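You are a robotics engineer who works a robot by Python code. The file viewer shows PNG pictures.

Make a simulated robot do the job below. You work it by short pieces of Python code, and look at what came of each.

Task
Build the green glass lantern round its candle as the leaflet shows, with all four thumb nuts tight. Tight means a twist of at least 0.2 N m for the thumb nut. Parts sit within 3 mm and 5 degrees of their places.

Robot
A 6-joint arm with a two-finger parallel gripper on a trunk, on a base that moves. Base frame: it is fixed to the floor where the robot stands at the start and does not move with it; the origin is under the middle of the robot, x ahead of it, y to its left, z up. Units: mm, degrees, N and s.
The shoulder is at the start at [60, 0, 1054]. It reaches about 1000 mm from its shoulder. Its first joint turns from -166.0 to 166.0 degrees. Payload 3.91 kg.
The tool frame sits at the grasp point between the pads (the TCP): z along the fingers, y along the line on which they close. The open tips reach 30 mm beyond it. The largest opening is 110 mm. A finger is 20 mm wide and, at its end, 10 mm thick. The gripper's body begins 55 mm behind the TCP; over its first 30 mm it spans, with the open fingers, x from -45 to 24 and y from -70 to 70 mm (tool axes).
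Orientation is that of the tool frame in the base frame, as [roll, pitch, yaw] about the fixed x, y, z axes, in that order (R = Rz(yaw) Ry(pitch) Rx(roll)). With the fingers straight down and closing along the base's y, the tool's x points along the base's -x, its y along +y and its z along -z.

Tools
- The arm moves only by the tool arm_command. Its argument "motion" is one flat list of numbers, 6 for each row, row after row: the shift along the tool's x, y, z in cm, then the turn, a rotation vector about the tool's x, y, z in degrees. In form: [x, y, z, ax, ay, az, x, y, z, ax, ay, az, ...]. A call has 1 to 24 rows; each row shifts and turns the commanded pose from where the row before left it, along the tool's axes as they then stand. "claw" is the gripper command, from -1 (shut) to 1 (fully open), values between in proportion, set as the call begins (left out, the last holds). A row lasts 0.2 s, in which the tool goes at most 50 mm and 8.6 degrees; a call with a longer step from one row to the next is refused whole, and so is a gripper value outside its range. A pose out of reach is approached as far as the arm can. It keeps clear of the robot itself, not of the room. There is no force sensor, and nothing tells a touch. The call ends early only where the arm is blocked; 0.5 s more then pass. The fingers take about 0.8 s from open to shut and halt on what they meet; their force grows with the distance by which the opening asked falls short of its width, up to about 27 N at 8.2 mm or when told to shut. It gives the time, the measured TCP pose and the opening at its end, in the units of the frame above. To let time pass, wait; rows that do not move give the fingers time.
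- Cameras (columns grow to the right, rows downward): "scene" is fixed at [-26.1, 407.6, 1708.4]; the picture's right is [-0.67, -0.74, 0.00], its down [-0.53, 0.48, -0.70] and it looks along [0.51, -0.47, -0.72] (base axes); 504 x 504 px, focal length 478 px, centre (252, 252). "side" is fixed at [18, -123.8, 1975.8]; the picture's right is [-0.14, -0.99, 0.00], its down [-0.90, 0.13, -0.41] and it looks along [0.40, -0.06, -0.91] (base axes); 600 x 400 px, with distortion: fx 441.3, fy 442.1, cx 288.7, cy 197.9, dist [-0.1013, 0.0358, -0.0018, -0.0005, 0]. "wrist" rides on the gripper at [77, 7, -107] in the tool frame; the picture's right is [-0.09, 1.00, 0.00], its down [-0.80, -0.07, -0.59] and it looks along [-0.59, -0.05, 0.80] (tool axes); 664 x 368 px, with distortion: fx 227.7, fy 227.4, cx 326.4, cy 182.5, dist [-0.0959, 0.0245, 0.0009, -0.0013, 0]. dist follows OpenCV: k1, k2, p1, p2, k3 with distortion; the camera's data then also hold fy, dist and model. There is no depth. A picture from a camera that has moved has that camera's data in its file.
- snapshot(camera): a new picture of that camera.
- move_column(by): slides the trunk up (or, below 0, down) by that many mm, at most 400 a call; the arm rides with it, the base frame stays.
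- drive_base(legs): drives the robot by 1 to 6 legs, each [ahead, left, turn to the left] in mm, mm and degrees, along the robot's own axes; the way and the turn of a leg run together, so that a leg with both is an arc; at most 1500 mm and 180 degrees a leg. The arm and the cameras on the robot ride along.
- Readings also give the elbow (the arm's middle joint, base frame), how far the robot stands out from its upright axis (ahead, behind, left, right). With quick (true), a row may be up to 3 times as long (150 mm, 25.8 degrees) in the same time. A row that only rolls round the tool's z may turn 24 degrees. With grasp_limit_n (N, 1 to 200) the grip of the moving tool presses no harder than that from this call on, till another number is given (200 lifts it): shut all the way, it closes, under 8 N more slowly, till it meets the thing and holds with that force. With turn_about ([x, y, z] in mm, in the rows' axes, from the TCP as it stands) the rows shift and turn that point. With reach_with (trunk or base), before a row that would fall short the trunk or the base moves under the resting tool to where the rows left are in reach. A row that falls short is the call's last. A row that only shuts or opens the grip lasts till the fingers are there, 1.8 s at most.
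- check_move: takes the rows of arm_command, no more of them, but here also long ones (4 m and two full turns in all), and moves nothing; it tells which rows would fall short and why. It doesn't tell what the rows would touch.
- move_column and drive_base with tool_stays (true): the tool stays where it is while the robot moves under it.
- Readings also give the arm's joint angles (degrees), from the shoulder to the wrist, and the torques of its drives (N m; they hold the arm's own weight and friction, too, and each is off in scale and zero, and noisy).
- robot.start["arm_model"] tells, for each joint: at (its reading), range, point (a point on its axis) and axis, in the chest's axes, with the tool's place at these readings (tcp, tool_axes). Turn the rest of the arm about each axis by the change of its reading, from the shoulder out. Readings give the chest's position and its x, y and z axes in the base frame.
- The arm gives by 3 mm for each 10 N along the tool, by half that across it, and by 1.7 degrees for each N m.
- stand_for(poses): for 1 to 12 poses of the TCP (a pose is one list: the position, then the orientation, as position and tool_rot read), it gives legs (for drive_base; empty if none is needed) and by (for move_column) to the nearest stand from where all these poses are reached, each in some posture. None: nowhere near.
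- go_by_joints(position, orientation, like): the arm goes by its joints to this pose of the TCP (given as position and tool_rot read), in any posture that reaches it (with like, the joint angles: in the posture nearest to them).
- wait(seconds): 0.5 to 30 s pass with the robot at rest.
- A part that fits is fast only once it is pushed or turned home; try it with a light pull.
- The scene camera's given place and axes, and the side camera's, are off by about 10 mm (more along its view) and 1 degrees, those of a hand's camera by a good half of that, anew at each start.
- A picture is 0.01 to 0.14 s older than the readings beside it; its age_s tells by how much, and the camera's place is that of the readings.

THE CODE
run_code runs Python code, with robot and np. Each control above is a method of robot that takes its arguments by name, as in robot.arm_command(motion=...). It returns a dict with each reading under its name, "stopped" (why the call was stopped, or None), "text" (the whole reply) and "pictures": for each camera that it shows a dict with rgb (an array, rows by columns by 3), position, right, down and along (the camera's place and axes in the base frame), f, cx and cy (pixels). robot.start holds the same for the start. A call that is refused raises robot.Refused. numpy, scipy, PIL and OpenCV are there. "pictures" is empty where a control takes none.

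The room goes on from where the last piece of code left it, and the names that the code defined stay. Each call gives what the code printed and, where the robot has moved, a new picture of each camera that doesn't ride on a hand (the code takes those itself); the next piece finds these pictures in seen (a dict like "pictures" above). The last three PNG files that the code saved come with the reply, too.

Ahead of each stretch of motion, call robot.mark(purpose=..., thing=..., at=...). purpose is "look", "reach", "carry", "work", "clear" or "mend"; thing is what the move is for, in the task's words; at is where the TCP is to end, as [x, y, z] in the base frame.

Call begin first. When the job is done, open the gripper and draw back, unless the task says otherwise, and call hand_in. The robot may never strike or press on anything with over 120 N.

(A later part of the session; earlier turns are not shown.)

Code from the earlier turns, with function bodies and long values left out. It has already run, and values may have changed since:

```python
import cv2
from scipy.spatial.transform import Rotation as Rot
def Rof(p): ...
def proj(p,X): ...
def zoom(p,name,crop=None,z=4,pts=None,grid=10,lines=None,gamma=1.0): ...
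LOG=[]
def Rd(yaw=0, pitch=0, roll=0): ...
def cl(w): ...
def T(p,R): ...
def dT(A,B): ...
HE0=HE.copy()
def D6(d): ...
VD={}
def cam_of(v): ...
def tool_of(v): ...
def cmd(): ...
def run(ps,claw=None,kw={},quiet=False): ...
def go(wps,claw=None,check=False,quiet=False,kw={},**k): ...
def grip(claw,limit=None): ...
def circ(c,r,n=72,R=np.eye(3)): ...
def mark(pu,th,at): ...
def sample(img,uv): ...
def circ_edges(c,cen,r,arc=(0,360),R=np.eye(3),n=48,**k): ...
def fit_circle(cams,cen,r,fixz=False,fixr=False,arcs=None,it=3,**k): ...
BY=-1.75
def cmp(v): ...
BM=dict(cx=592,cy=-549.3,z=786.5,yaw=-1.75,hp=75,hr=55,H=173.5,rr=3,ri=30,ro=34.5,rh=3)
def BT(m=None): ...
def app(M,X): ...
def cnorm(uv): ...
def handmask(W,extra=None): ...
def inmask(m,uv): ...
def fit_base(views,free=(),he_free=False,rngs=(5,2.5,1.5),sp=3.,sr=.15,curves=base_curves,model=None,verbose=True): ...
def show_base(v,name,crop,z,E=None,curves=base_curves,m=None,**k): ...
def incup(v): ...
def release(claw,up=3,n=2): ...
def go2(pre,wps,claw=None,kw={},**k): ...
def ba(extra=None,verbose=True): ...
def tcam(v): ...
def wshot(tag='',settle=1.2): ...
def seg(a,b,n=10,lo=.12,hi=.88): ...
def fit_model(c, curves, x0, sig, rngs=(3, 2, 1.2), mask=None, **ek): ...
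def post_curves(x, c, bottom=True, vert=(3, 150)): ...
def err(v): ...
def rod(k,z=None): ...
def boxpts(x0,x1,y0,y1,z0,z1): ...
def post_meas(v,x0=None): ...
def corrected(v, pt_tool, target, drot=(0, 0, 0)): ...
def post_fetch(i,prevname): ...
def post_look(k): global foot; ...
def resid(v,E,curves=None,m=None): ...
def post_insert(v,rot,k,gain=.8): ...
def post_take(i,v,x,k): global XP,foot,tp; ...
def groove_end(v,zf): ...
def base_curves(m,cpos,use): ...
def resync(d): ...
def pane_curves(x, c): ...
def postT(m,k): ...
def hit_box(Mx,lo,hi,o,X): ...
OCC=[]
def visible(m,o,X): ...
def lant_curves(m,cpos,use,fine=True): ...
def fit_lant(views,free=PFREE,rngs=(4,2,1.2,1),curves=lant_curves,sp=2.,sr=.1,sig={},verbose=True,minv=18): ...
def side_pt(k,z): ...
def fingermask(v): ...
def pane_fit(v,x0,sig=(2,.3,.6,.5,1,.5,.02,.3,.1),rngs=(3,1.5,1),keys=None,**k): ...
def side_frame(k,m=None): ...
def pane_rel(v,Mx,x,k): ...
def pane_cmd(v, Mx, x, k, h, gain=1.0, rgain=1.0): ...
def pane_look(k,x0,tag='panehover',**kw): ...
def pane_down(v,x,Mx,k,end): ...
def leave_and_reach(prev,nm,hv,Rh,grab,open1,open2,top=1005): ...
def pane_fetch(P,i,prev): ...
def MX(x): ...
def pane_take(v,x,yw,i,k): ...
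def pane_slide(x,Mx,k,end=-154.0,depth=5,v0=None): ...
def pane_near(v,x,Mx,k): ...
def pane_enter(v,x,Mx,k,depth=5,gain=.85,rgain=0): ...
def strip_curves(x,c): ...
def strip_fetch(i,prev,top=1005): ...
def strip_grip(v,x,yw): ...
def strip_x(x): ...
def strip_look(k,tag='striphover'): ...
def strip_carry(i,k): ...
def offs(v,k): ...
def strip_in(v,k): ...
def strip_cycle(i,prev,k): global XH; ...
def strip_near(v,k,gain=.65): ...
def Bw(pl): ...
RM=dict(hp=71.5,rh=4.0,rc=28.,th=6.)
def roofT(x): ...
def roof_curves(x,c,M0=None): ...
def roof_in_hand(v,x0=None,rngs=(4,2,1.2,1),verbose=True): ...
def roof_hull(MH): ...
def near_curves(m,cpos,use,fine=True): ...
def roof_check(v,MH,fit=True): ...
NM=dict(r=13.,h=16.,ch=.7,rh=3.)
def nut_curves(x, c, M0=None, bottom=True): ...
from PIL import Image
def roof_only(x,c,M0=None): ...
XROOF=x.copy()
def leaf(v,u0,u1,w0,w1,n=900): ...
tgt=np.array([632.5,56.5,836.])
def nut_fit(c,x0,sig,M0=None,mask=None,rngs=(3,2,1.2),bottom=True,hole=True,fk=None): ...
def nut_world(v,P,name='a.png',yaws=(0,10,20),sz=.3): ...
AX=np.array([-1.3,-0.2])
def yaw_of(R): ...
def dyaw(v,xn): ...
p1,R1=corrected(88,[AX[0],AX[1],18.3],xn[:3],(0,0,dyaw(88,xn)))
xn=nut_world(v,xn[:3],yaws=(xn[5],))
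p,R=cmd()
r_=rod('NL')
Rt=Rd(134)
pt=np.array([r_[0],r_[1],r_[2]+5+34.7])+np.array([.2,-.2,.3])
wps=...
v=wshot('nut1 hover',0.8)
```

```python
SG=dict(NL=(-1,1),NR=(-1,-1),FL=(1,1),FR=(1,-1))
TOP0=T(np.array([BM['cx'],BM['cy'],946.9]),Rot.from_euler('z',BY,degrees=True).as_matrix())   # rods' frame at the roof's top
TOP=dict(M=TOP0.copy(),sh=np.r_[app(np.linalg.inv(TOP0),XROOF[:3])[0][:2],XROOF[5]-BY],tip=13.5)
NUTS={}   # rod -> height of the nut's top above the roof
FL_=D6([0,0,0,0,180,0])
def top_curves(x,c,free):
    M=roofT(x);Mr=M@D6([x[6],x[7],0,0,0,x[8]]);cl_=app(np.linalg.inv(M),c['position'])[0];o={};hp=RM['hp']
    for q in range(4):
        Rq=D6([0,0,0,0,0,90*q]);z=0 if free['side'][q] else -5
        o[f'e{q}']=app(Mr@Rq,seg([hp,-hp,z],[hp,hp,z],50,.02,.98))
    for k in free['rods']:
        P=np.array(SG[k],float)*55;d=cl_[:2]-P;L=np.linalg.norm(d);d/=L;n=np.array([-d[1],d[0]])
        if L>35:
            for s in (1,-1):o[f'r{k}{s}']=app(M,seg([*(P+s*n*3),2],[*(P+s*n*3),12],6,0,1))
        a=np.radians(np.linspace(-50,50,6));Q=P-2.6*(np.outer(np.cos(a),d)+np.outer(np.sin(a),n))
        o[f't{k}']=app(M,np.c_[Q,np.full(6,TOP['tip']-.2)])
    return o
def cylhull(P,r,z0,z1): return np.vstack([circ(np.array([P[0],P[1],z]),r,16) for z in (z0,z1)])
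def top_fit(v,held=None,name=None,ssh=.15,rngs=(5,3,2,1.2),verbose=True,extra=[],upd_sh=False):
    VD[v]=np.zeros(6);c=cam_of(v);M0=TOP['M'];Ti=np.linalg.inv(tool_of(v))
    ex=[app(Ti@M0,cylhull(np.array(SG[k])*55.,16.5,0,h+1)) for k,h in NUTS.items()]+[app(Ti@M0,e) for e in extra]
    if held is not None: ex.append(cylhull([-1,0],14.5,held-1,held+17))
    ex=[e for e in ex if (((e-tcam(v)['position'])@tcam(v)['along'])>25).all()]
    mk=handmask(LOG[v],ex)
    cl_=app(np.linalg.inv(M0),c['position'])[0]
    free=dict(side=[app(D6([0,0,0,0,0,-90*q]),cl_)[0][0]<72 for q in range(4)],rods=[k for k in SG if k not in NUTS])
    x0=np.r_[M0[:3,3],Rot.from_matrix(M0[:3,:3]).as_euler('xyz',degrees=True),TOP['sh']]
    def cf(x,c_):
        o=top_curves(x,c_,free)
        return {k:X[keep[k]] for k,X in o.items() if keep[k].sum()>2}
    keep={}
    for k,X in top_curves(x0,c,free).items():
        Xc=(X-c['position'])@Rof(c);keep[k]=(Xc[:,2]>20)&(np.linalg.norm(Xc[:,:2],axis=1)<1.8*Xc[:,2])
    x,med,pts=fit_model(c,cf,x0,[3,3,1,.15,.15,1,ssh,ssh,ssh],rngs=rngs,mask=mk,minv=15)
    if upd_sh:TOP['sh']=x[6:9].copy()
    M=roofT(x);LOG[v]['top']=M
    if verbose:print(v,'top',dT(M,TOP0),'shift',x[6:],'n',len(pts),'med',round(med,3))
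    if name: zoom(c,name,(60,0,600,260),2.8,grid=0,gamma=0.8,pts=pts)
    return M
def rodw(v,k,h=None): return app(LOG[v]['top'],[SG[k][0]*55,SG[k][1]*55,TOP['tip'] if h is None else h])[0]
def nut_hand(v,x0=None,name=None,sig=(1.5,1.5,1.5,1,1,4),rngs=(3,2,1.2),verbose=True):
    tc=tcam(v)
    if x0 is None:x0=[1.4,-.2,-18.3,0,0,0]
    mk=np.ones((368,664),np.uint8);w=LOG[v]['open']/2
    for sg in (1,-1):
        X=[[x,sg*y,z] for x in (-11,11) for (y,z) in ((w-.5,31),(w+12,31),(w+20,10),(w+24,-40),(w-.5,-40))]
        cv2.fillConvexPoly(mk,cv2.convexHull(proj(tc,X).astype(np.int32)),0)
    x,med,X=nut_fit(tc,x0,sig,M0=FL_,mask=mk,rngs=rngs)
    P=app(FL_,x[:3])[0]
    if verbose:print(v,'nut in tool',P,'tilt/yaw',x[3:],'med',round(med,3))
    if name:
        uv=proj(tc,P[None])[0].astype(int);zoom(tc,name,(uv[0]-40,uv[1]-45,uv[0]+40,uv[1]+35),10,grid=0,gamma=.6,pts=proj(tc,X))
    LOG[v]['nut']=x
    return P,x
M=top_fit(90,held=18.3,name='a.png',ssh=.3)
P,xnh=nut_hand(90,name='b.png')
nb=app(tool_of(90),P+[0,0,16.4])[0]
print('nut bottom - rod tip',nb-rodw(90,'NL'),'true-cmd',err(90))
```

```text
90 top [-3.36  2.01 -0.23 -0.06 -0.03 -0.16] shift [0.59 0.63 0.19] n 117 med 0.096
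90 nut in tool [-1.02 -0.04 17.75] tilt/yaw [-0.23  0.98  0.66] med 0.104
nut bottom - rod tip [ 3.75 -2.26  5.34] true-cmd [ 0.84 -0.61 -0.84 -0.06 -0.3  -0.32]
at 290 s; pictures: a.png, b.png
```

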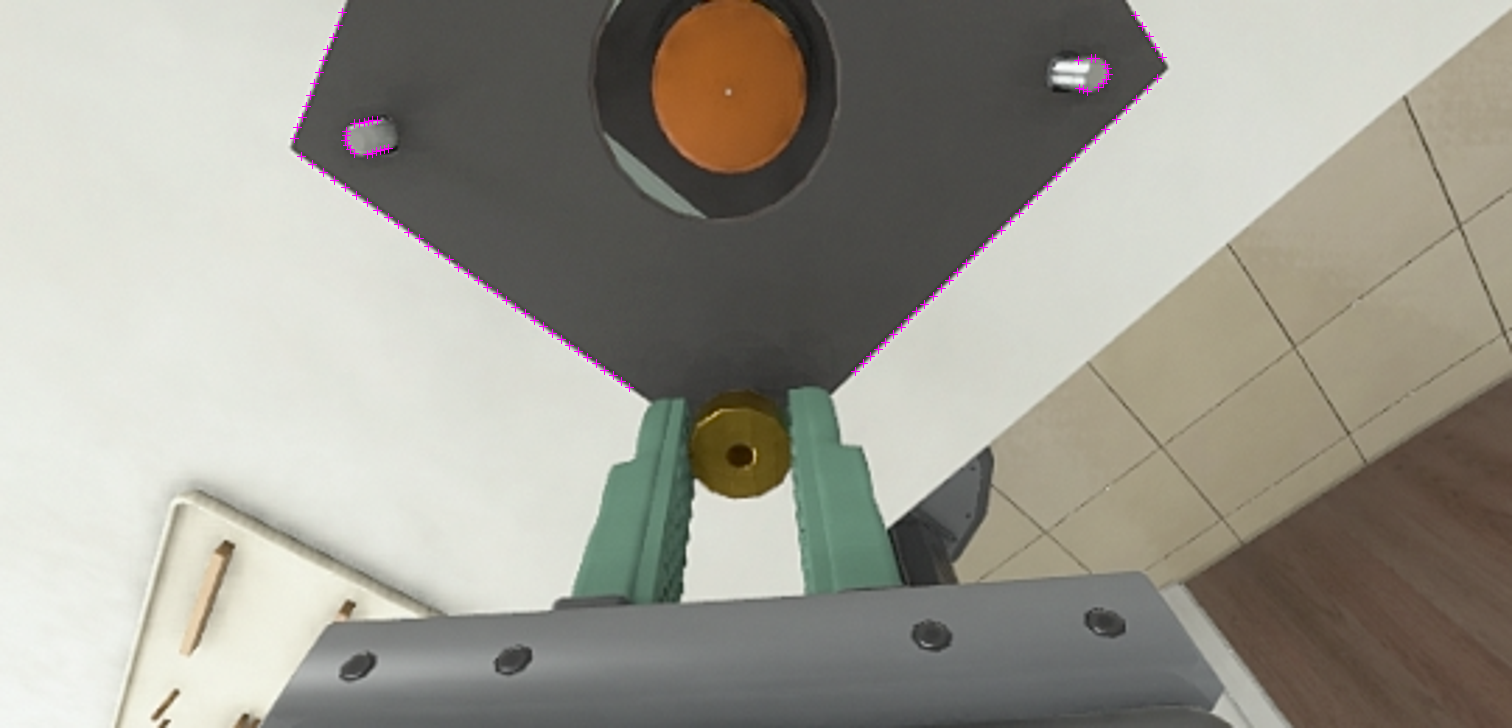

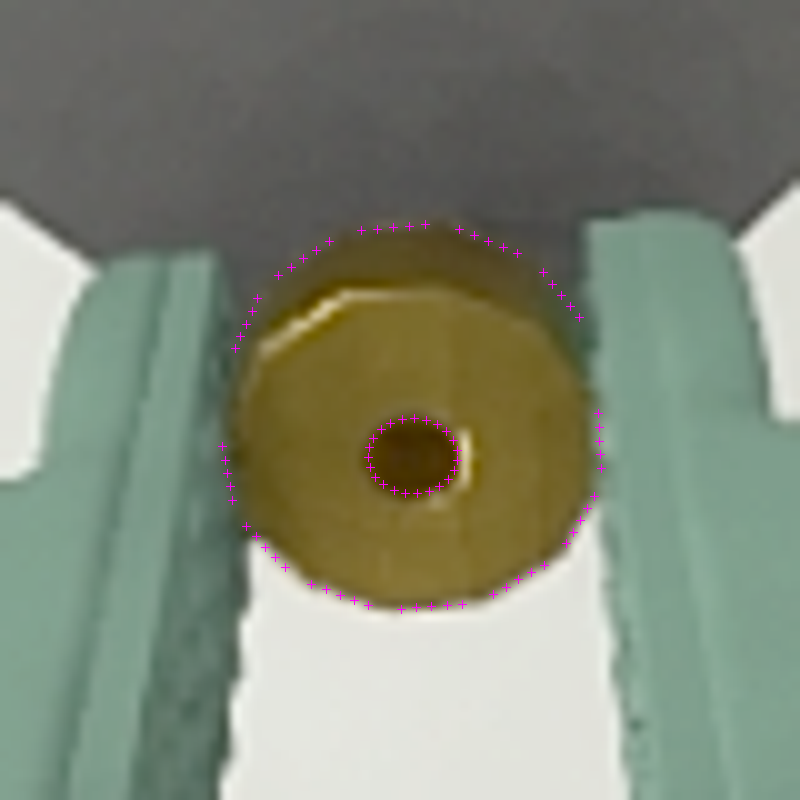

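```python
def nut_off(v,k,P):
    nb=app(tool_of(v),P+[0,0,16.4])[0];return nb-rodw(v,k)
PN=np.array([-1.25,-.1,18.1])
d=nut_off(90,'NL',PN);print(d)
p,R=cmd()
q=p+np.r_[-.85*d[:2],-(d[2]-2.2)]
run([((p+q)/2,R),(q,R)])
v=wshot('nut1 hover2',0.8)
M=top_fit(v,held=18.3,ssh=.3);P,xnh=nut_hand(v)
print(nut_off(v,'NL',PN),'true-cmd',err(v))
```

```text
[ 3.63 -2.05  4.98]
t 291.2 pos [535.9, -492.1, 997.4] open 24.2 rows 2 err [ 0.08 -0.99 -0.22 -0.08 -0.35 -0.3 ] q [33.2, 37.9, 0.0, 81.6, 0.0, 60.2, -167.1] tau [-0.74, -20.38, 0.26, -6.19, -0.81, -0.19, -0.1]
91 top [ 4.67  2.01 -0.37 -0.02 -0.06 -0.38] shift [0.55 0.22 0.41] n 46 med 0.074
91 nut in tool [-1.17 -0.09 18.14] tilt/yaw [-0.21  0.61  0.32] med 0.111
[-8.24  0.02  2.92] true-cmd [ 0.28 -0.07 -0.25 -0.08 -0.33 -0.25]
at 291 s; pictures: scene, side
```

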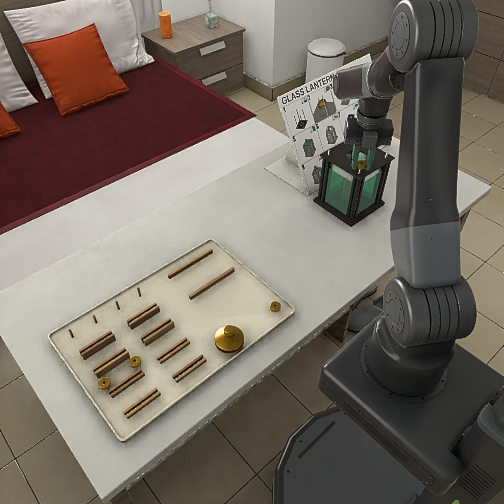

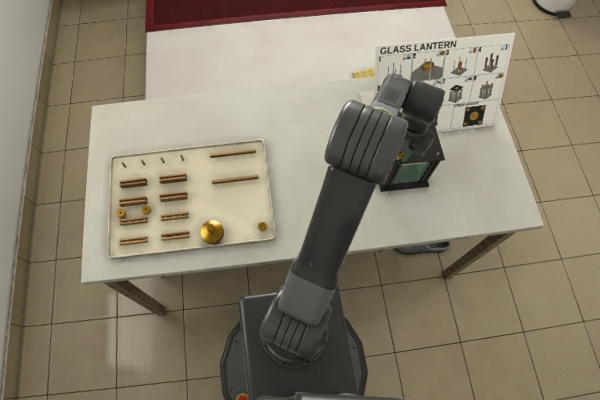

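```python
VD0=np.array([1.7,.4,0,0,0,0.])
TOP['M']=T(TOP0[:3,3]+[-2.5,.7,-.2],TOP0[:3,:3]);TOP['sh']=np.array([.55,.55,.16])
def top_fit(v,held=None,name=None,ssh=.15,rngs=(2.5,1.8,1.2),verbose=True,extra=[],upd_sh=False,upd=True):
    VD[v]=VD0.copy();c=cam_of(v);M0=TOP['M'];Ti=np.linalg.inv(tool_of(v))
    ex=[app(Ti@M0,cylhull(np.array(SG[k])*55.,16.5,0,h+1)) for k,h in NUTS.items()]+[app(Ti@M0,e) for e in extra]
    if held is not None: ex.append(cylhull([-1,0],14.5,held-1,held+17))
    ex=[e for e in ex if (((e-tcam(v)['position'])@tcam(v)['along'])>25).all()]
    mk=handmask(LOG[v],ex)
    cl_=app(np.linalg.inv(M0),c['position'])[0]
    free=dict(side=[app(D6([0,0,0,0,0,-90*q]),cl_)[0][0]<72 for q in range(4)],rods=[k for k in SG if k not in NUTS])
    x0=np.r_[M0[:3,3],Rot.from_matrix(M0[:3,:3]).as_euler('xyz',degrees=True),TOP['sh']]
    keep={}
    for k,X in top_curves(x0,c,free).items():
        Xc=(X-c['position'])@Rof(c);keep[k]=(Xc[:,2]>20)&(np.linalg.norm(Xc[:,:2],axis=1)<1.8*Xc[:,2])
    def cf(x,c_,only=None):
        o=top_curves(x,c_,free)
        return {k:X[keep[k]] for k,X in o.items() if keep[k].sum()>2 and (only is None or k[0]==only)}
    best=None
    for dx,dy in [(0,0),(3,0),(-3,0),(0,3),(0,-3)]:
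        xs=x0.copy();xs[:2]+=[dx,dy]
        try:x1,med,pts=fit_model(c,lambda x,c_:cf(x,c_,'e'),xs,[6,6,.7,.05,.05,1,.01,.01,.01],rngs=(6,3,1.2),mask=mk,minv=25)
        except Exception as e: continue
        if best is None or len(pts)/(med+.2)>best[0]:best=(len(pts)/(med+.2),x1)
    x1=best[1].copy();x1[3:5]=x0[3:5];x1[6:]=x0[6:]
    x,med,pts=fit_model(c,cf,x1,[3,3,1,.15,.15,1,ssh,ssh,ssh],rngs=rngs,mask=mk,minv=15)
    if upd_sh:TOP['sh']=x[6:9].copy()
    M=roofT(x);LOG[v]['top']=M
    if verbose:print(v,'top',dT(M,TOP['M']),'shift',x[6:],'n',len(pts),'med',round(med,3))
    if name: zoom(c,name,(60,0,600,260),2.8,grid=0,gamma=0.8,pts=pts)
    return M
for v in (87,90,91):
    M=top_fit(v,held=18.3 if v>88 else None,ssh=.3,name='a.png' if v==91 else None)
print(nut_off(90,'NL',PN),nut_off(91,'NL',PN))
```

```text
87 top [-0.02  0.69  0.39  0.02 -0.   -0.15] shift [0.37 0.52 0.26] n 213 med 0.1
90 top [ 0.01 -0.21 -0.01 -0.07 -0.03 -0.17] shift [0.61 0.64 0.19] n 117 med 0.091
91 top [-0.52 -0.65  0.62 -0.08 -0.02 -0.04] shift [0.59 0.57 0.13] n 112 med 0.091
[ 3.64 -2.04  4.98] [0.66 0.78 2.16]
at 291 s; pictures: a.png
```

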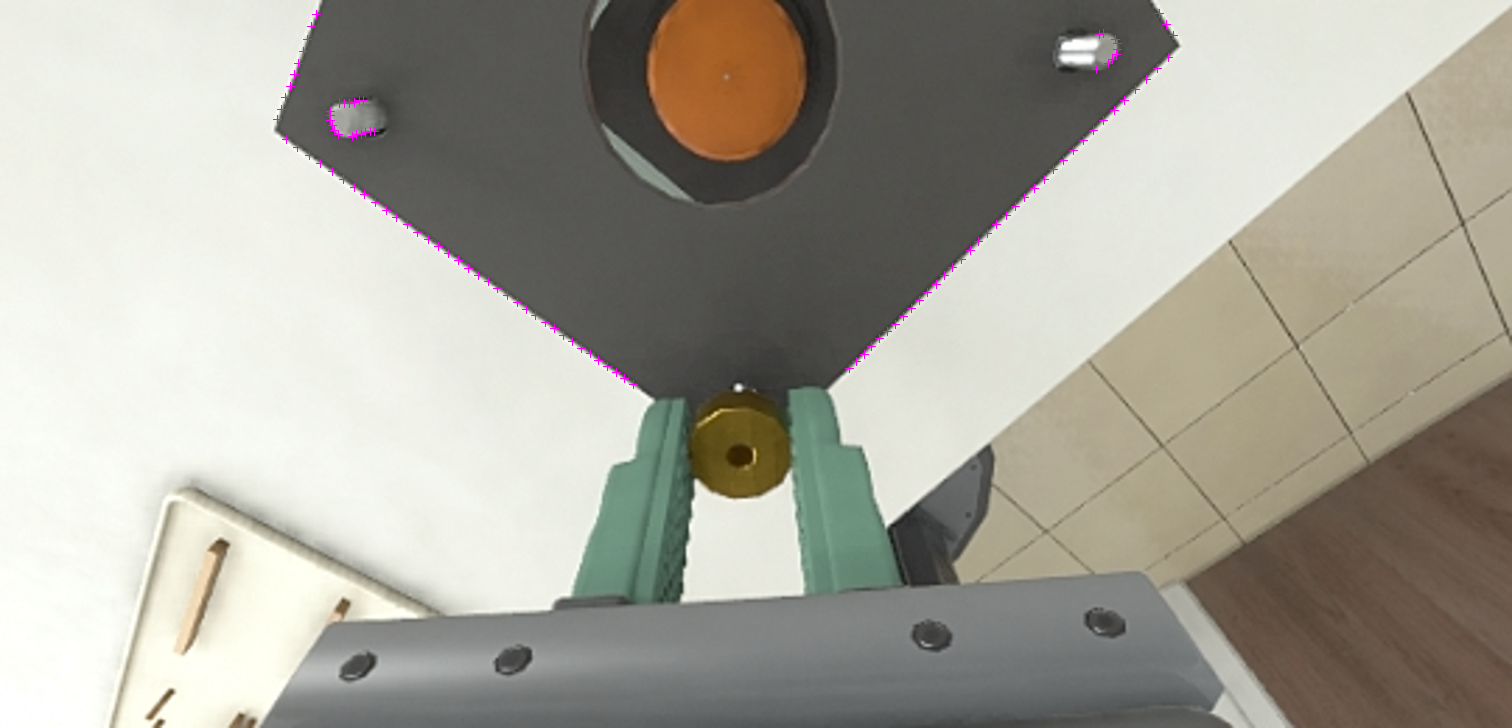

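```python
def state(v,k,held=18.3,name=None,**kw):
    top_fit(v,held=held,name=name,verbose=False,**kw)
    x0=LOG[v-1].get('nut') if 'nut' in LOG[v-1] else None
    if x0 is not None: x0=np.r_[x0[:3],0,0,0]
    P,x=nut_hand(v,x0=x0,verbose=False)
    M=LOG[v]['top'];Tt=tool_of(v);rp=app(np.linalg.inv(Tt),rodw(v,k,0))[0];rt=app(np.linalg.inv(Tt),rodw(v,k,0)+M[:3,2]*(rp[2]-P[2]))[0]
    print(v,'nut(tool)',P,'tilt/yaw',x[3:],'| rod at nut top (tool)',rt[:2],'nut top above roof',round(rp[2]-P[2],2),'TCP above roof',round(rp[2],2),'| top',dT(M,TOP['M']),'| true-cmd',err(v))
    return P,rt,rp[2]
p,R=cmd()
run([(p+[-.5,-.5,-1.5],R),(p+[-.55,-.55,-3.2],R),(p+[-.55,-.55,-5],R)])
v=wshot('nut1 on tip',0.6)
s=state(v,'NL')
```

```text
t 292.0 pos [534.6, -491.9, 992.7] open 24.2 rows 3 err [-0.67 -0.24  0.08 -0.15 -0.42 -0.3 ] q [33.4, 38.2, 0.0, 82.1, 0.0, 59.3, -167.2] tau [-0.14, -19.53, 0.48, -5.52, -0.66, 0.41, -0.12]
92 nut(tool) [-0.83 -0.04 17.71] tilt/yaw [0.05 0.41 0.87] | rod at nut top (tool) [-0.54 -0.23] nut top above roof 28.02 TCP above roof 45.74 | top [-0.15 -0.58  0.03 -0.11 -0.03 -0.12] | true-cmd [ 0.97 -1.2  -0.28 -0.18 -0.43 -0.28]
at 292 s; pictures: scene, side
```

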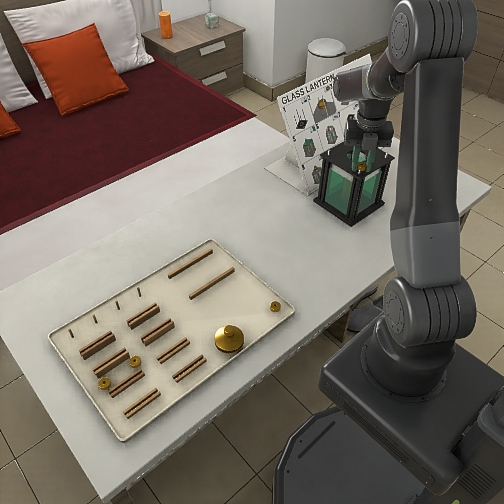

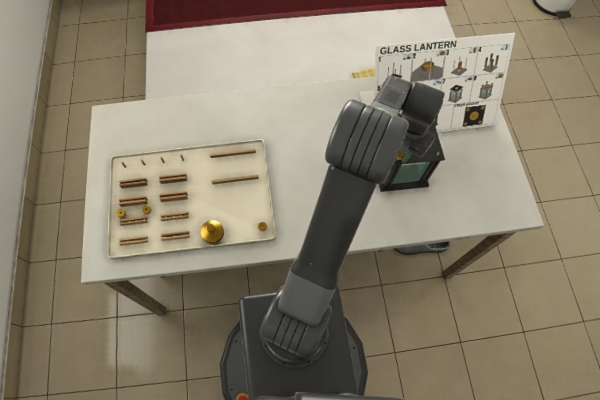

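```python
p,R=cmd()
run([(p+[0,0,-1.3],R),(p+[0,0,-2.5],R)])
v=wshot('nut1 pressed',0.6)
s=state(v,'NL')
zoom(cam_of(v),'a.png',(280,115,370,195),10,grid=0,gamma=0.6)
```

```text
t 292.8 pos [535.0, -490.8, 989.6] open 24.2 rows 2 err [-0.27  0.86 -0.52 -0.08 -0.35 -0.3 ] q [33.4, 38.4, 0.0, 82.2, 0.1, 59.1, -167.2] tau [-0.48, -19.71, 0.43, -5.82, -0.83, 0.17, -0.09]
93 nut(tool) [-0.76 -0.2  17.74] tilt/yaw [0.2  0.68 1.82] | rod at nut top (tool) [-0.33 -0.12] nut top above roof 25.38 TCP above roof 43.12 | top [-0.13 -0.25 -0.11 -0.08  0.   -0.02] | true-cmd [ 0.88 -0.79 -0.48 -0.05 -0.32 -0.27]
at 293 s; pictures: scene, side, a.png
```

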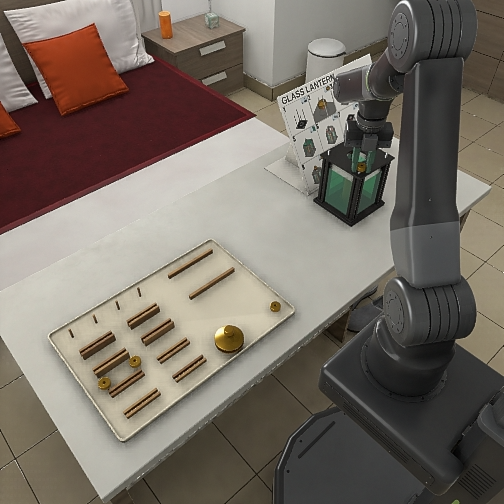

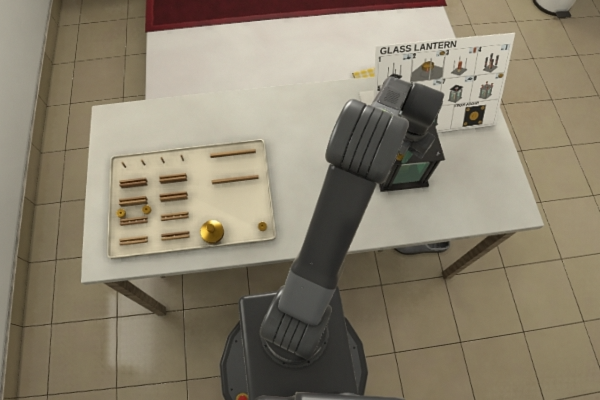

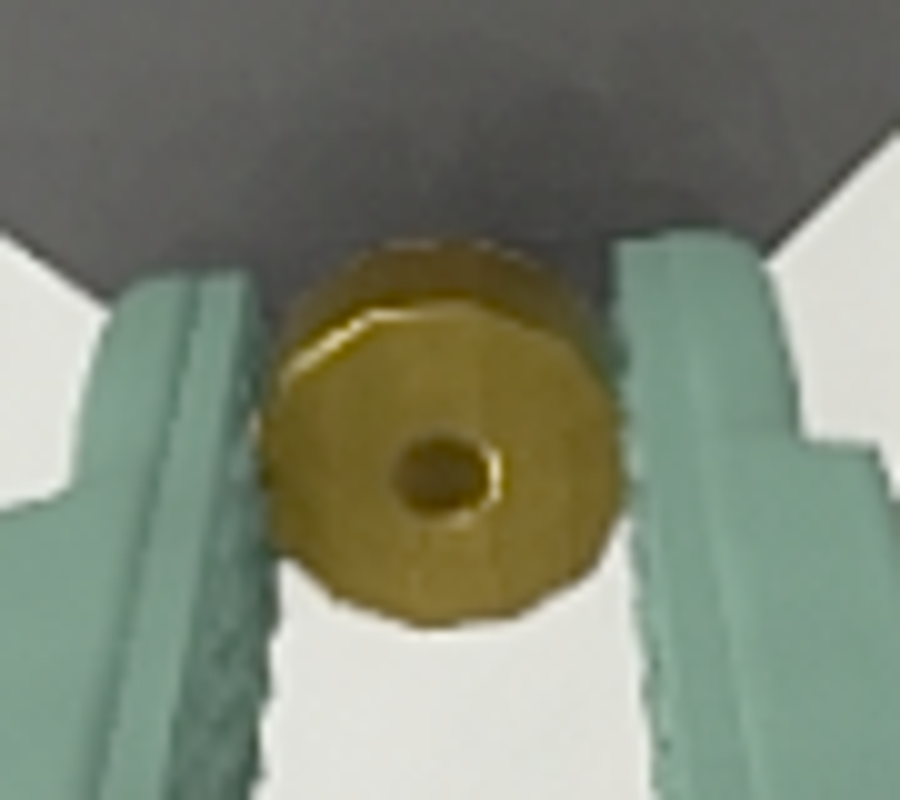

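```python
last=s[2]
for i in range(3):
    p,R=cmd()
    run([(p+[0,0,-1.3],R),(p+[0,0,-2.6],R)])
    v=wshot('nut1 down',0.5)
    s=state(v,'NL')
    if last-s[2]<1.6 or s[0][2]<17.0: break
    last=s[2]
```

```text
t 293.6 pos [534.8, -492.2, 987.6] open 23.7 rows 2 err [-0.47 -0.54  0.08 -0.01 -0.28 -0.3 ] q [33.4, 38.8, 0.0, 82.1, 0.1, 58.9, -167.3] tau [-0.72, -20.45, 0.53, -6.19, -0.81, -0.11, -0.08]
94 nut(tool) [-0.16 -0.1  17.82] tilt/yaw [-0.27  0.41  3.47] | rod at nut top (tool) [-0.41 -0.67] nut top above roof 22.04 TCP above roof 39.87 | top [ 0.26 -0.38  0.73 -0.11 -0.01 -0.03] | true-cmd [ 0.96 -1.35 -0.35 -0.02 -0.22 -0.23]
t 294.2 pos [535.4, -491.5, 983.9] open 23.8 rows 2 err [ 0.13  0.16 -1.02 -0.01 -0.28 -0.3 ] q [33.3, 39.0, 0.0, 82.2, 0.0, 58.6, -167.2] tau [-0.36, -19.61, 0.38, -4.88, -0.68, 0.28, -0.16]
95 nut(tool) [ 0.08 -0.08 17.68] tilt/yaw [-0.05  0.43  4.4 ] | rod at nut top (tool) [-0.53  0.03] nut top above roof 20.24 TCP above roof 37.92 | top [ 0.05 -0.51 -0.01 -0.14 -0.05 -0.02] | true-cmd [ 1.31 -1.08 -0.49 -0.04 -0.21 -0.22]
t 294.8 pos [535.4, -491.5, 983.9] open 23.7 rows 2 err [ 0.13  0.16  1.58 -0.15 -0.28 -0.3 ] q [33.3, 39.0, 0.0, 82.3, 0.1, 58.5, -167.2] tau [-0.54, -15.92, 0.26, -3.25, -0.37, 0.18, -0.12]
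96 nut(tool) [-0.12 -0.12 17.87] tilt/yaw [-0.13  0.37  4.74] | rod at nut top (tool) [-0.53  0.06] nut top above roof 20.07 TCP above roof 37.94 | top [ 0.02 -0.6  -0.93 -0.13 -0.03 -0.04] | true-cmd [ 1.32 -1.1   1.24 -0.13 -0.26 -0.24]
at 295 s; pictures: scene, side
```

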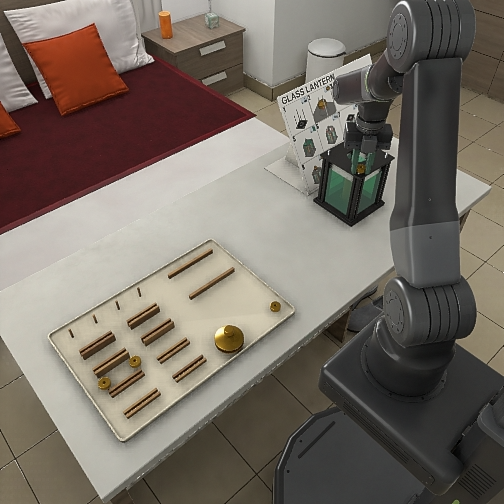

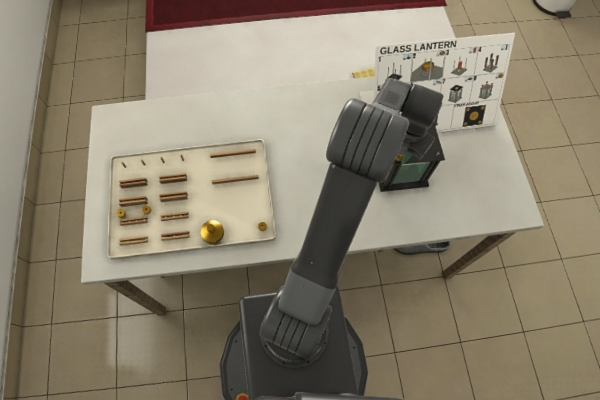

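```python
def roll(deg,claw=None,kw={},pre=[],post=[],step=23.9):
    # deg>0: clockwise seen from above (about the tool's +z)
    p,R=pre[-1] if pre else cmd();n=int(np.ceil(abs(deg)/step))
    ps=[(p,R@Rot.from_euler('z',deg*(i+1)/n,degrees=True).as_matrix()) for i in range(n)]
    ps=pre+ps;ps+=[(p+np.array(d),ps[-1][1]) for d in post]
    return run(ps,claw,kw)
p,R=cmd()
print(R[:,2])
mark('work','first thumb nut',[round(p[0]+.9,1),round(p[1]-.7,1),round(p[2],1)])
roll(165,claw=-1,kw={'grasp_limit_n':7},pre=[(p+[.9,-.7,.7],R)])
v=wshot('nut1 half stroke',0.5)
s=state(v,'NL',name='a.png')
```

```text
[ 0. -0. -1.]
t 296.8 pos [536.4, -492.2, 983.9] open 23.8 rows 8 err [ 0.23  0.16  0.88 -0.51 -0.28  0.5 ] q [33.2, 39.1, 0.0, 82.2, -0.2, 58.2, -2.6] tau [-0.76, -17.79, 0.48, -2.68, -0.35, 0.73, -0.04]
97 nut(tool) [-0.05  0.29 16.76] tilt/yaw [0.09 0.17 5.12] | rod at nut top (tool) [-1.59 -1.  ] nut top above roof 21.25 TCP above roof 38.01 | top [-0.65 -1.69 -1.09  0.01 -0.   -0.76] | true-cmd [-0.79  1.22  0.59 -0.45 -0.27  0.44]
at 297 s; pictures: scene, side, a.png
```

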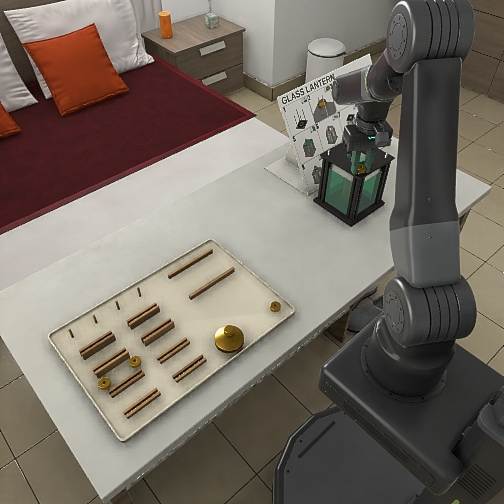

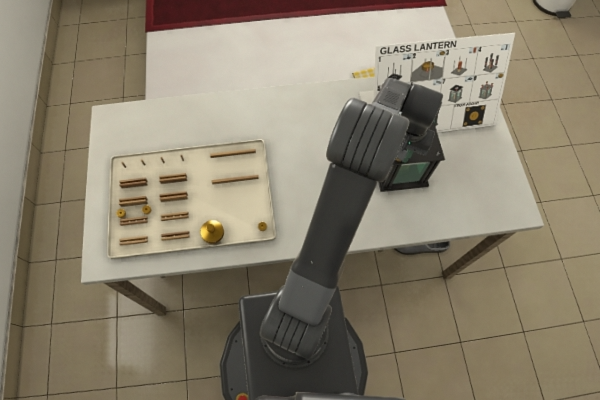

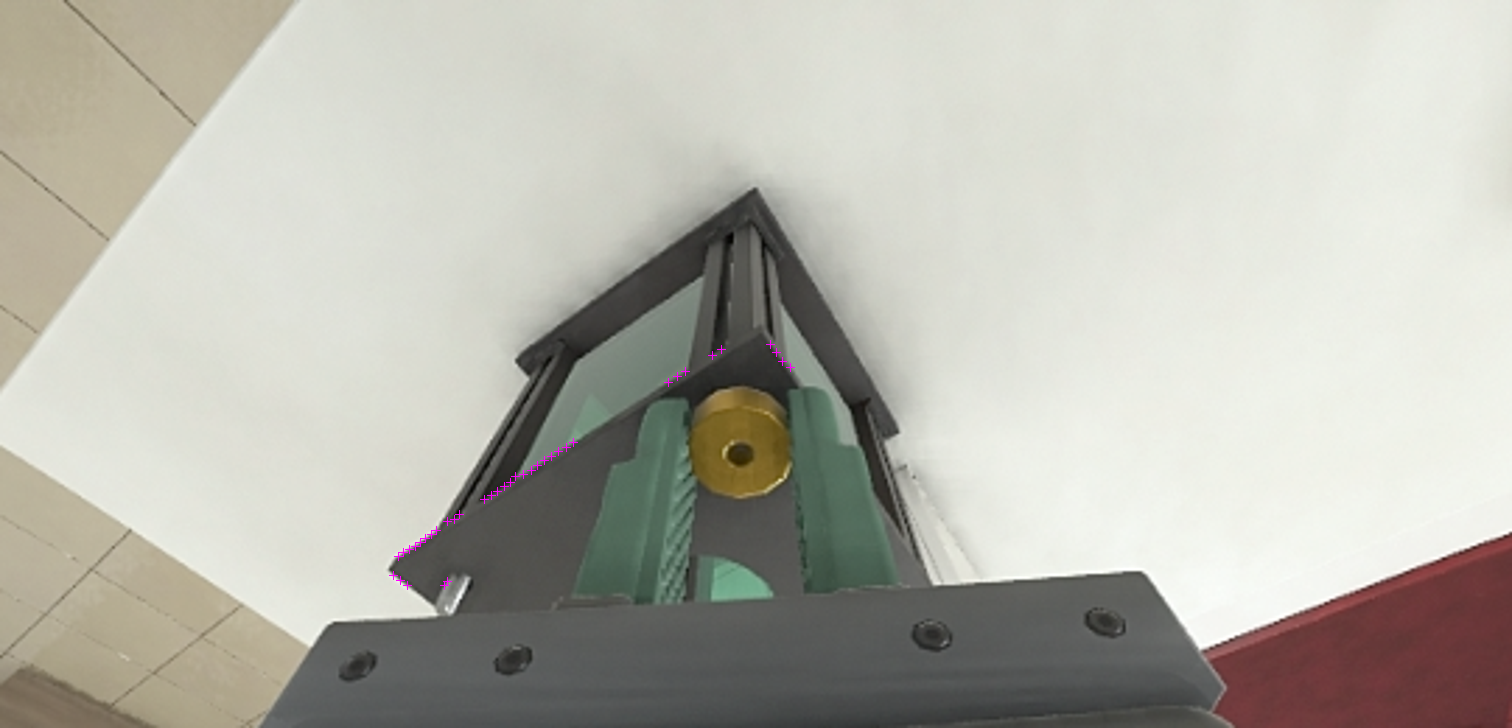

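```python
roll(165)
v=wshot('nut1 stroke1',0.5)
s=state(v,'NL',name='a.png')
ims=[]
for u in (96,97,v):
    zoom(cam_of(u),'z.png',(290,125,360,195),7,grid=0,gamma=0.6);ims.append(np.array(Image.open('z.png').convert('RGB')))
Image.fromarray(np.hstack(ims)).save('z.png')
```

```text
t 298.6 pos [534.7, -490.7, 984.9] open 23.8 rows 7 err [-1.47  1.66  1.88 -0.    0.    0.1 ] q [33.4, 39.2, 0.0, 82.1, 0.0, 58.6, 162.5] tau [-0.26, -19.09, 0.72, -5.78, -0.57, -0.14, -0.04]
98 nut(tool) [-0.06  0.1  16.88] tilt/yaw [0.34 0.86 4.48] | rod at nut top (tool) [-0.71  0.2 ] nut top above roof 19.65 TCP above roof 36.53 | top [-0.68 -1.29  0.71  0.01  0.01 -1.03] | true-cmd [ 1.12  0.06  0.94 -0.   -0.03  0.09]
at 299 s; pictures: scene, side, a.png, z.png
```

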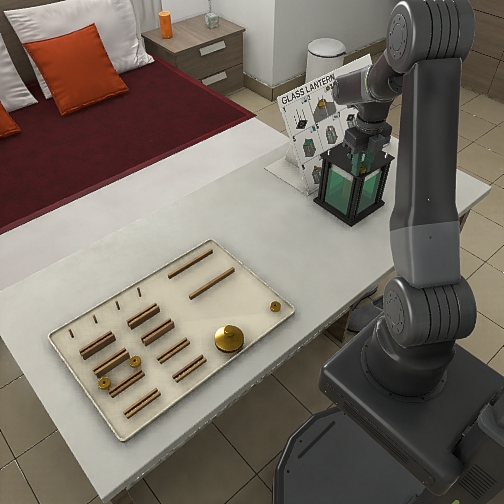

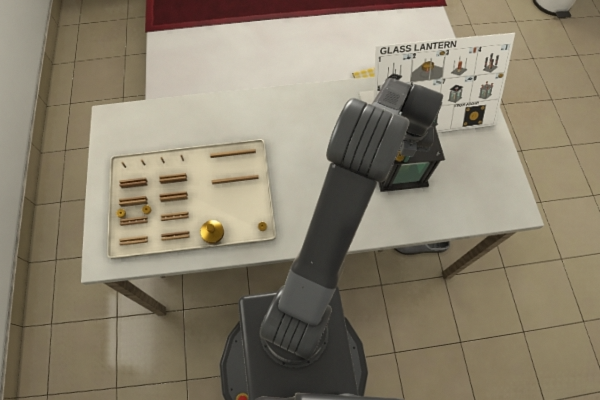

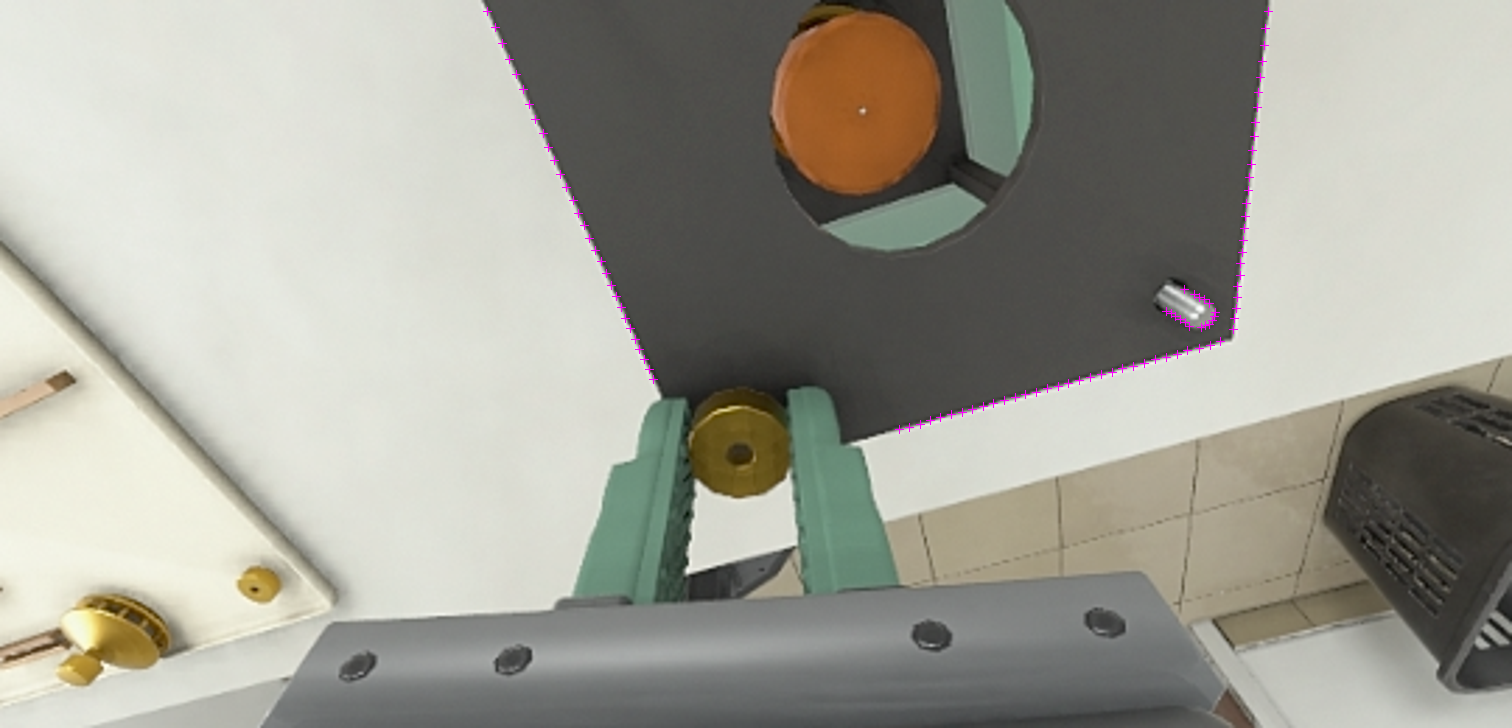

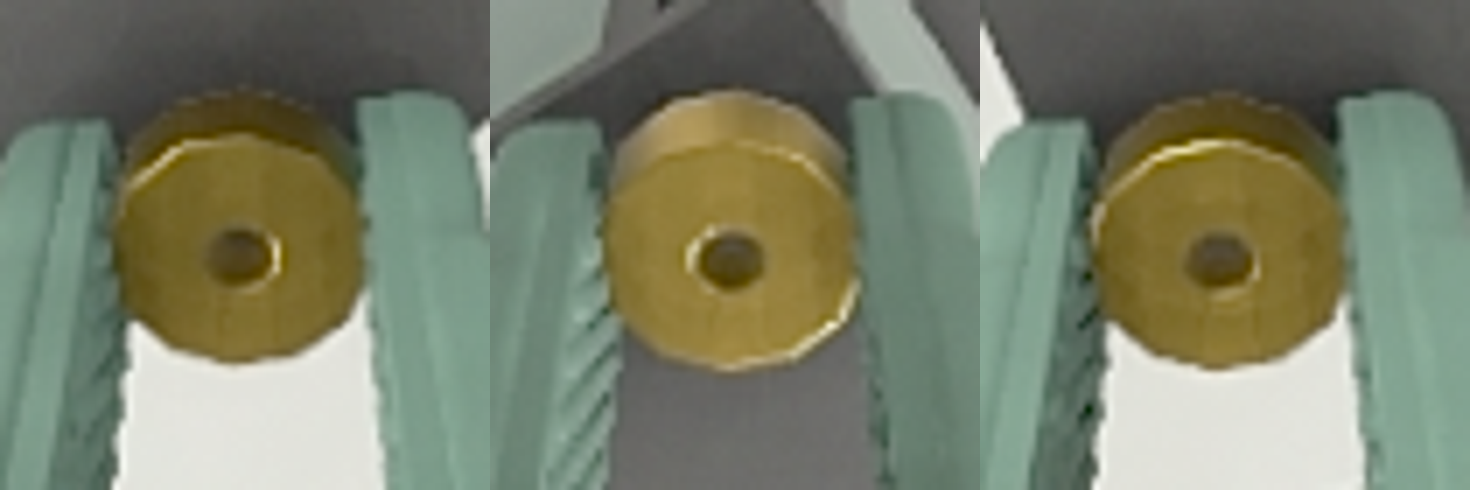

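```python
TOP['M']=LOG[98]['top'].copy();TOP['M'][2,3]=946.7
p,R=cmd()
run([(p+[0,0,1.5],R)]*2,claw=cl(35))
v1=wshot('nut1 open -196',0.4)
roll(-180)
v2=wshot('nut1 open -16',0.4)
def nut_free(v,z,name=None):
    P,x=nut_hand(v,x0=[.7,0,-z,0,0,0],sig=(3,3,.01,.01,.01,.01),rngs=(6,3),verbose=False)
    best=None
    for y0 in (0,10,20):
        tc=tcam(v);r=nut_fit(tc,[x[0],x[1],-z,0,0,y0],(2,2,.01,.01,.01,10),M0=FL_,rngs=(2.5,1.5,1.2))
        if best is None or r[1]<best[1]:best=r
    x=best[0];P=app(FL_,x[:3])[0];LOG[v]['nut']=x
    if name:
        uv=proj(tc,P[None])[0].astype(int);zoom(tc,name,(uv[0]-40,uv[1]-45,uv[0]+40,uv[1]+35),8,grid=0,gamma=.6,pts=proj(tc,best[2]))
    return P,x,best[1]
top_fit(v1);zt=app(np.linalg.inv(tool_of(v1)),rodw(v1,'NL',0))[0];print('rod at roof in tool',zt)
for v,nm in ((v1,'a.png'),(v2,'b.png')):print(v,nut_free(v,zt[2]-18.6,nm))
```

```text
t 299.6 pos [535.6, -492.3, 984.7] open 34.7 rows 2 err [-0.57  0.06  0.18  0.03  0.1  -0.  ] q [33.3, 39.1, 0.0, 82.1, 0.0, 58.8, 162.6] tau [-0.48, -19.88, 0.4, -6.13, -0.76, -0.08, -0.12]
t 301.7 pos [536.5, -492.5, 983.6] open 34.7 rows 8 err [ 0.33 -0.14 -0.92  0.1  -0.03  0.2 ] q [33.4, 39.2, 0.0, 82.0, 0.1, 58.8, -17.8] tau [-1.21, -20.1, 0.51, -6.32, -0.86, -0.1, -0.05]
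99 top [ 1.02  0.16  0.57 -0.02  0.04  0.92] shift [0.66 0.67 0.15] n 106 med 0.099
rod at roof in tool [-0.78  0.55 37.26]
99 (array([-0.81,  0.41, 18.66]), array([  0.81,   0.41, -18.66,   0.  ,  -0.  ,   7.86]), np.float64(0.11465684888176708))
100 (array([-2.02, -0.09, 18.66]), array([  2.02,  -0.09, -18.66,  -0.  ,  -0.  ,   7.74]), np.float64(0.1061295750009121))
at 302 s; pictures: scene, side, a.png, b.png
```

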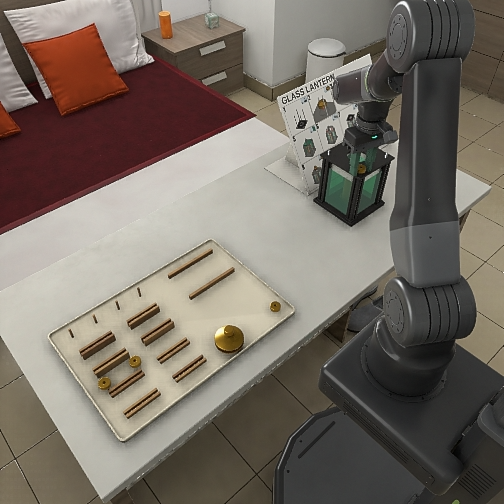

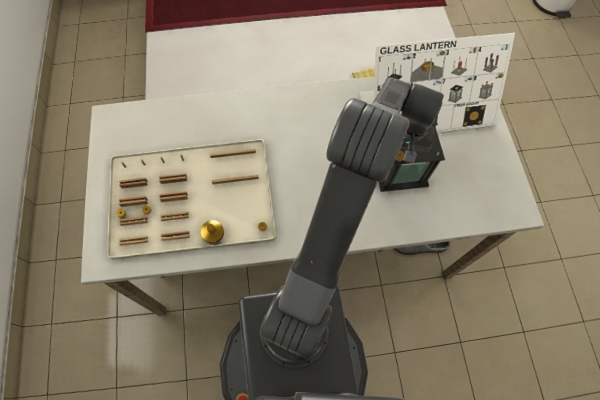

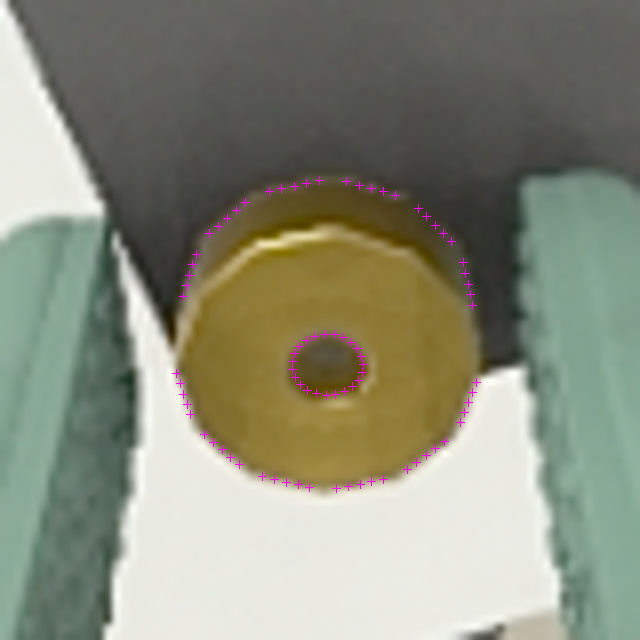

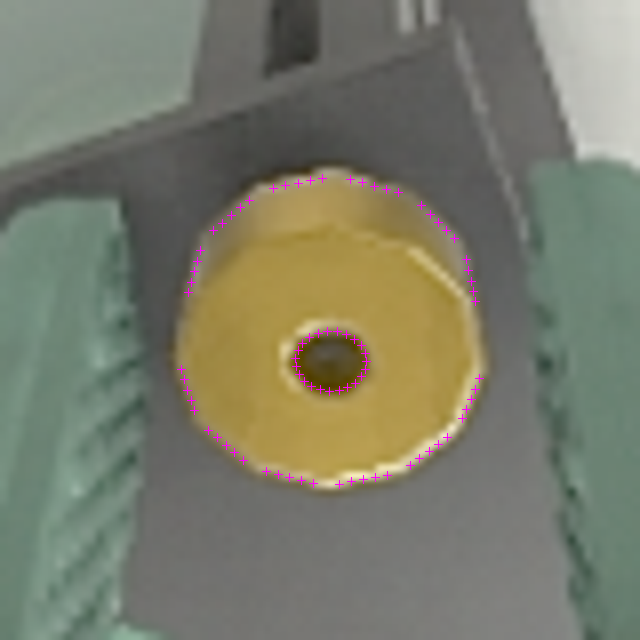

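```python
a=LOG[98]['rgb'].mean(2);b=LOG[99]['rgb'].mean(2)
im=np.dstack([a,b,b]).astype(np.uint8)
Image.fromarray(cv2.resize(im[:260],None,fx=2.4,fy=2.4,interpolation=cv2.INTER_CUBIC)).save('a.png')
for v in (96,97,98,99,100): print(v,'yaw read',yaw_of(LOG[v]['tcp'][1]),'cam',yaw_of((T(LOG[v]['position'],Rof(LOG[v]))@np.linalg.inv(HE0))[:3,:3]),'cmd',yaw_of(LOG[v]['cmd']),LOG[v]['q'])
top_fit(98);top_fit(99);top_fit(100,name='b.png')
```

```text
96 yaw read 133.70000000000002 cam 133.82083368874004 cmd 134.0 [33.3, 39.0, 0.0, 82.3, 0.1, 58.5, -167.2]
97 yaw read -30.499999999999993 cam -30.622420772262384 cmd -30.999999999999975 [33.2, 39.1, 0.0, 82.2, -0.2, 58.2, -2.6]
98 yaw read 164.1 cam 164.07134641678877 cmd 164.00000000000006 [33.4, 39.2, 0.0, 82.1, 0.0, 58.6, 162.5]
99 yaw read 164.0 cam 163.98470476733394 cmd 164.00000000000006 [33.3, 39.1, 0.0, 82.1, 0.0, 58.8, 162.6]
100 yaw read -15.800000000000022 cam -15.758610863210228 cmd -15.999999999999964 [33.4, 39.2, 0.0, 82.0, 0.1, 58.8, -17.8]
98 top [-0.02 -0.    0.72  0.    0.    0.02] shift [0.69 0.65 0.14] n 106 med 0.097
99 top [ 1.02  0.16  0.57 -0.02  0.04  0.92] shift [0.66 0.67 0.15] n 106 med 0.099
100 top [ 1.92  0.69 -0.96  0.03  0.02  1.31] shift [0.4  0.55 0.09] n 78 med 0.101
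at 302 s; pictures: a.png, b.png
```

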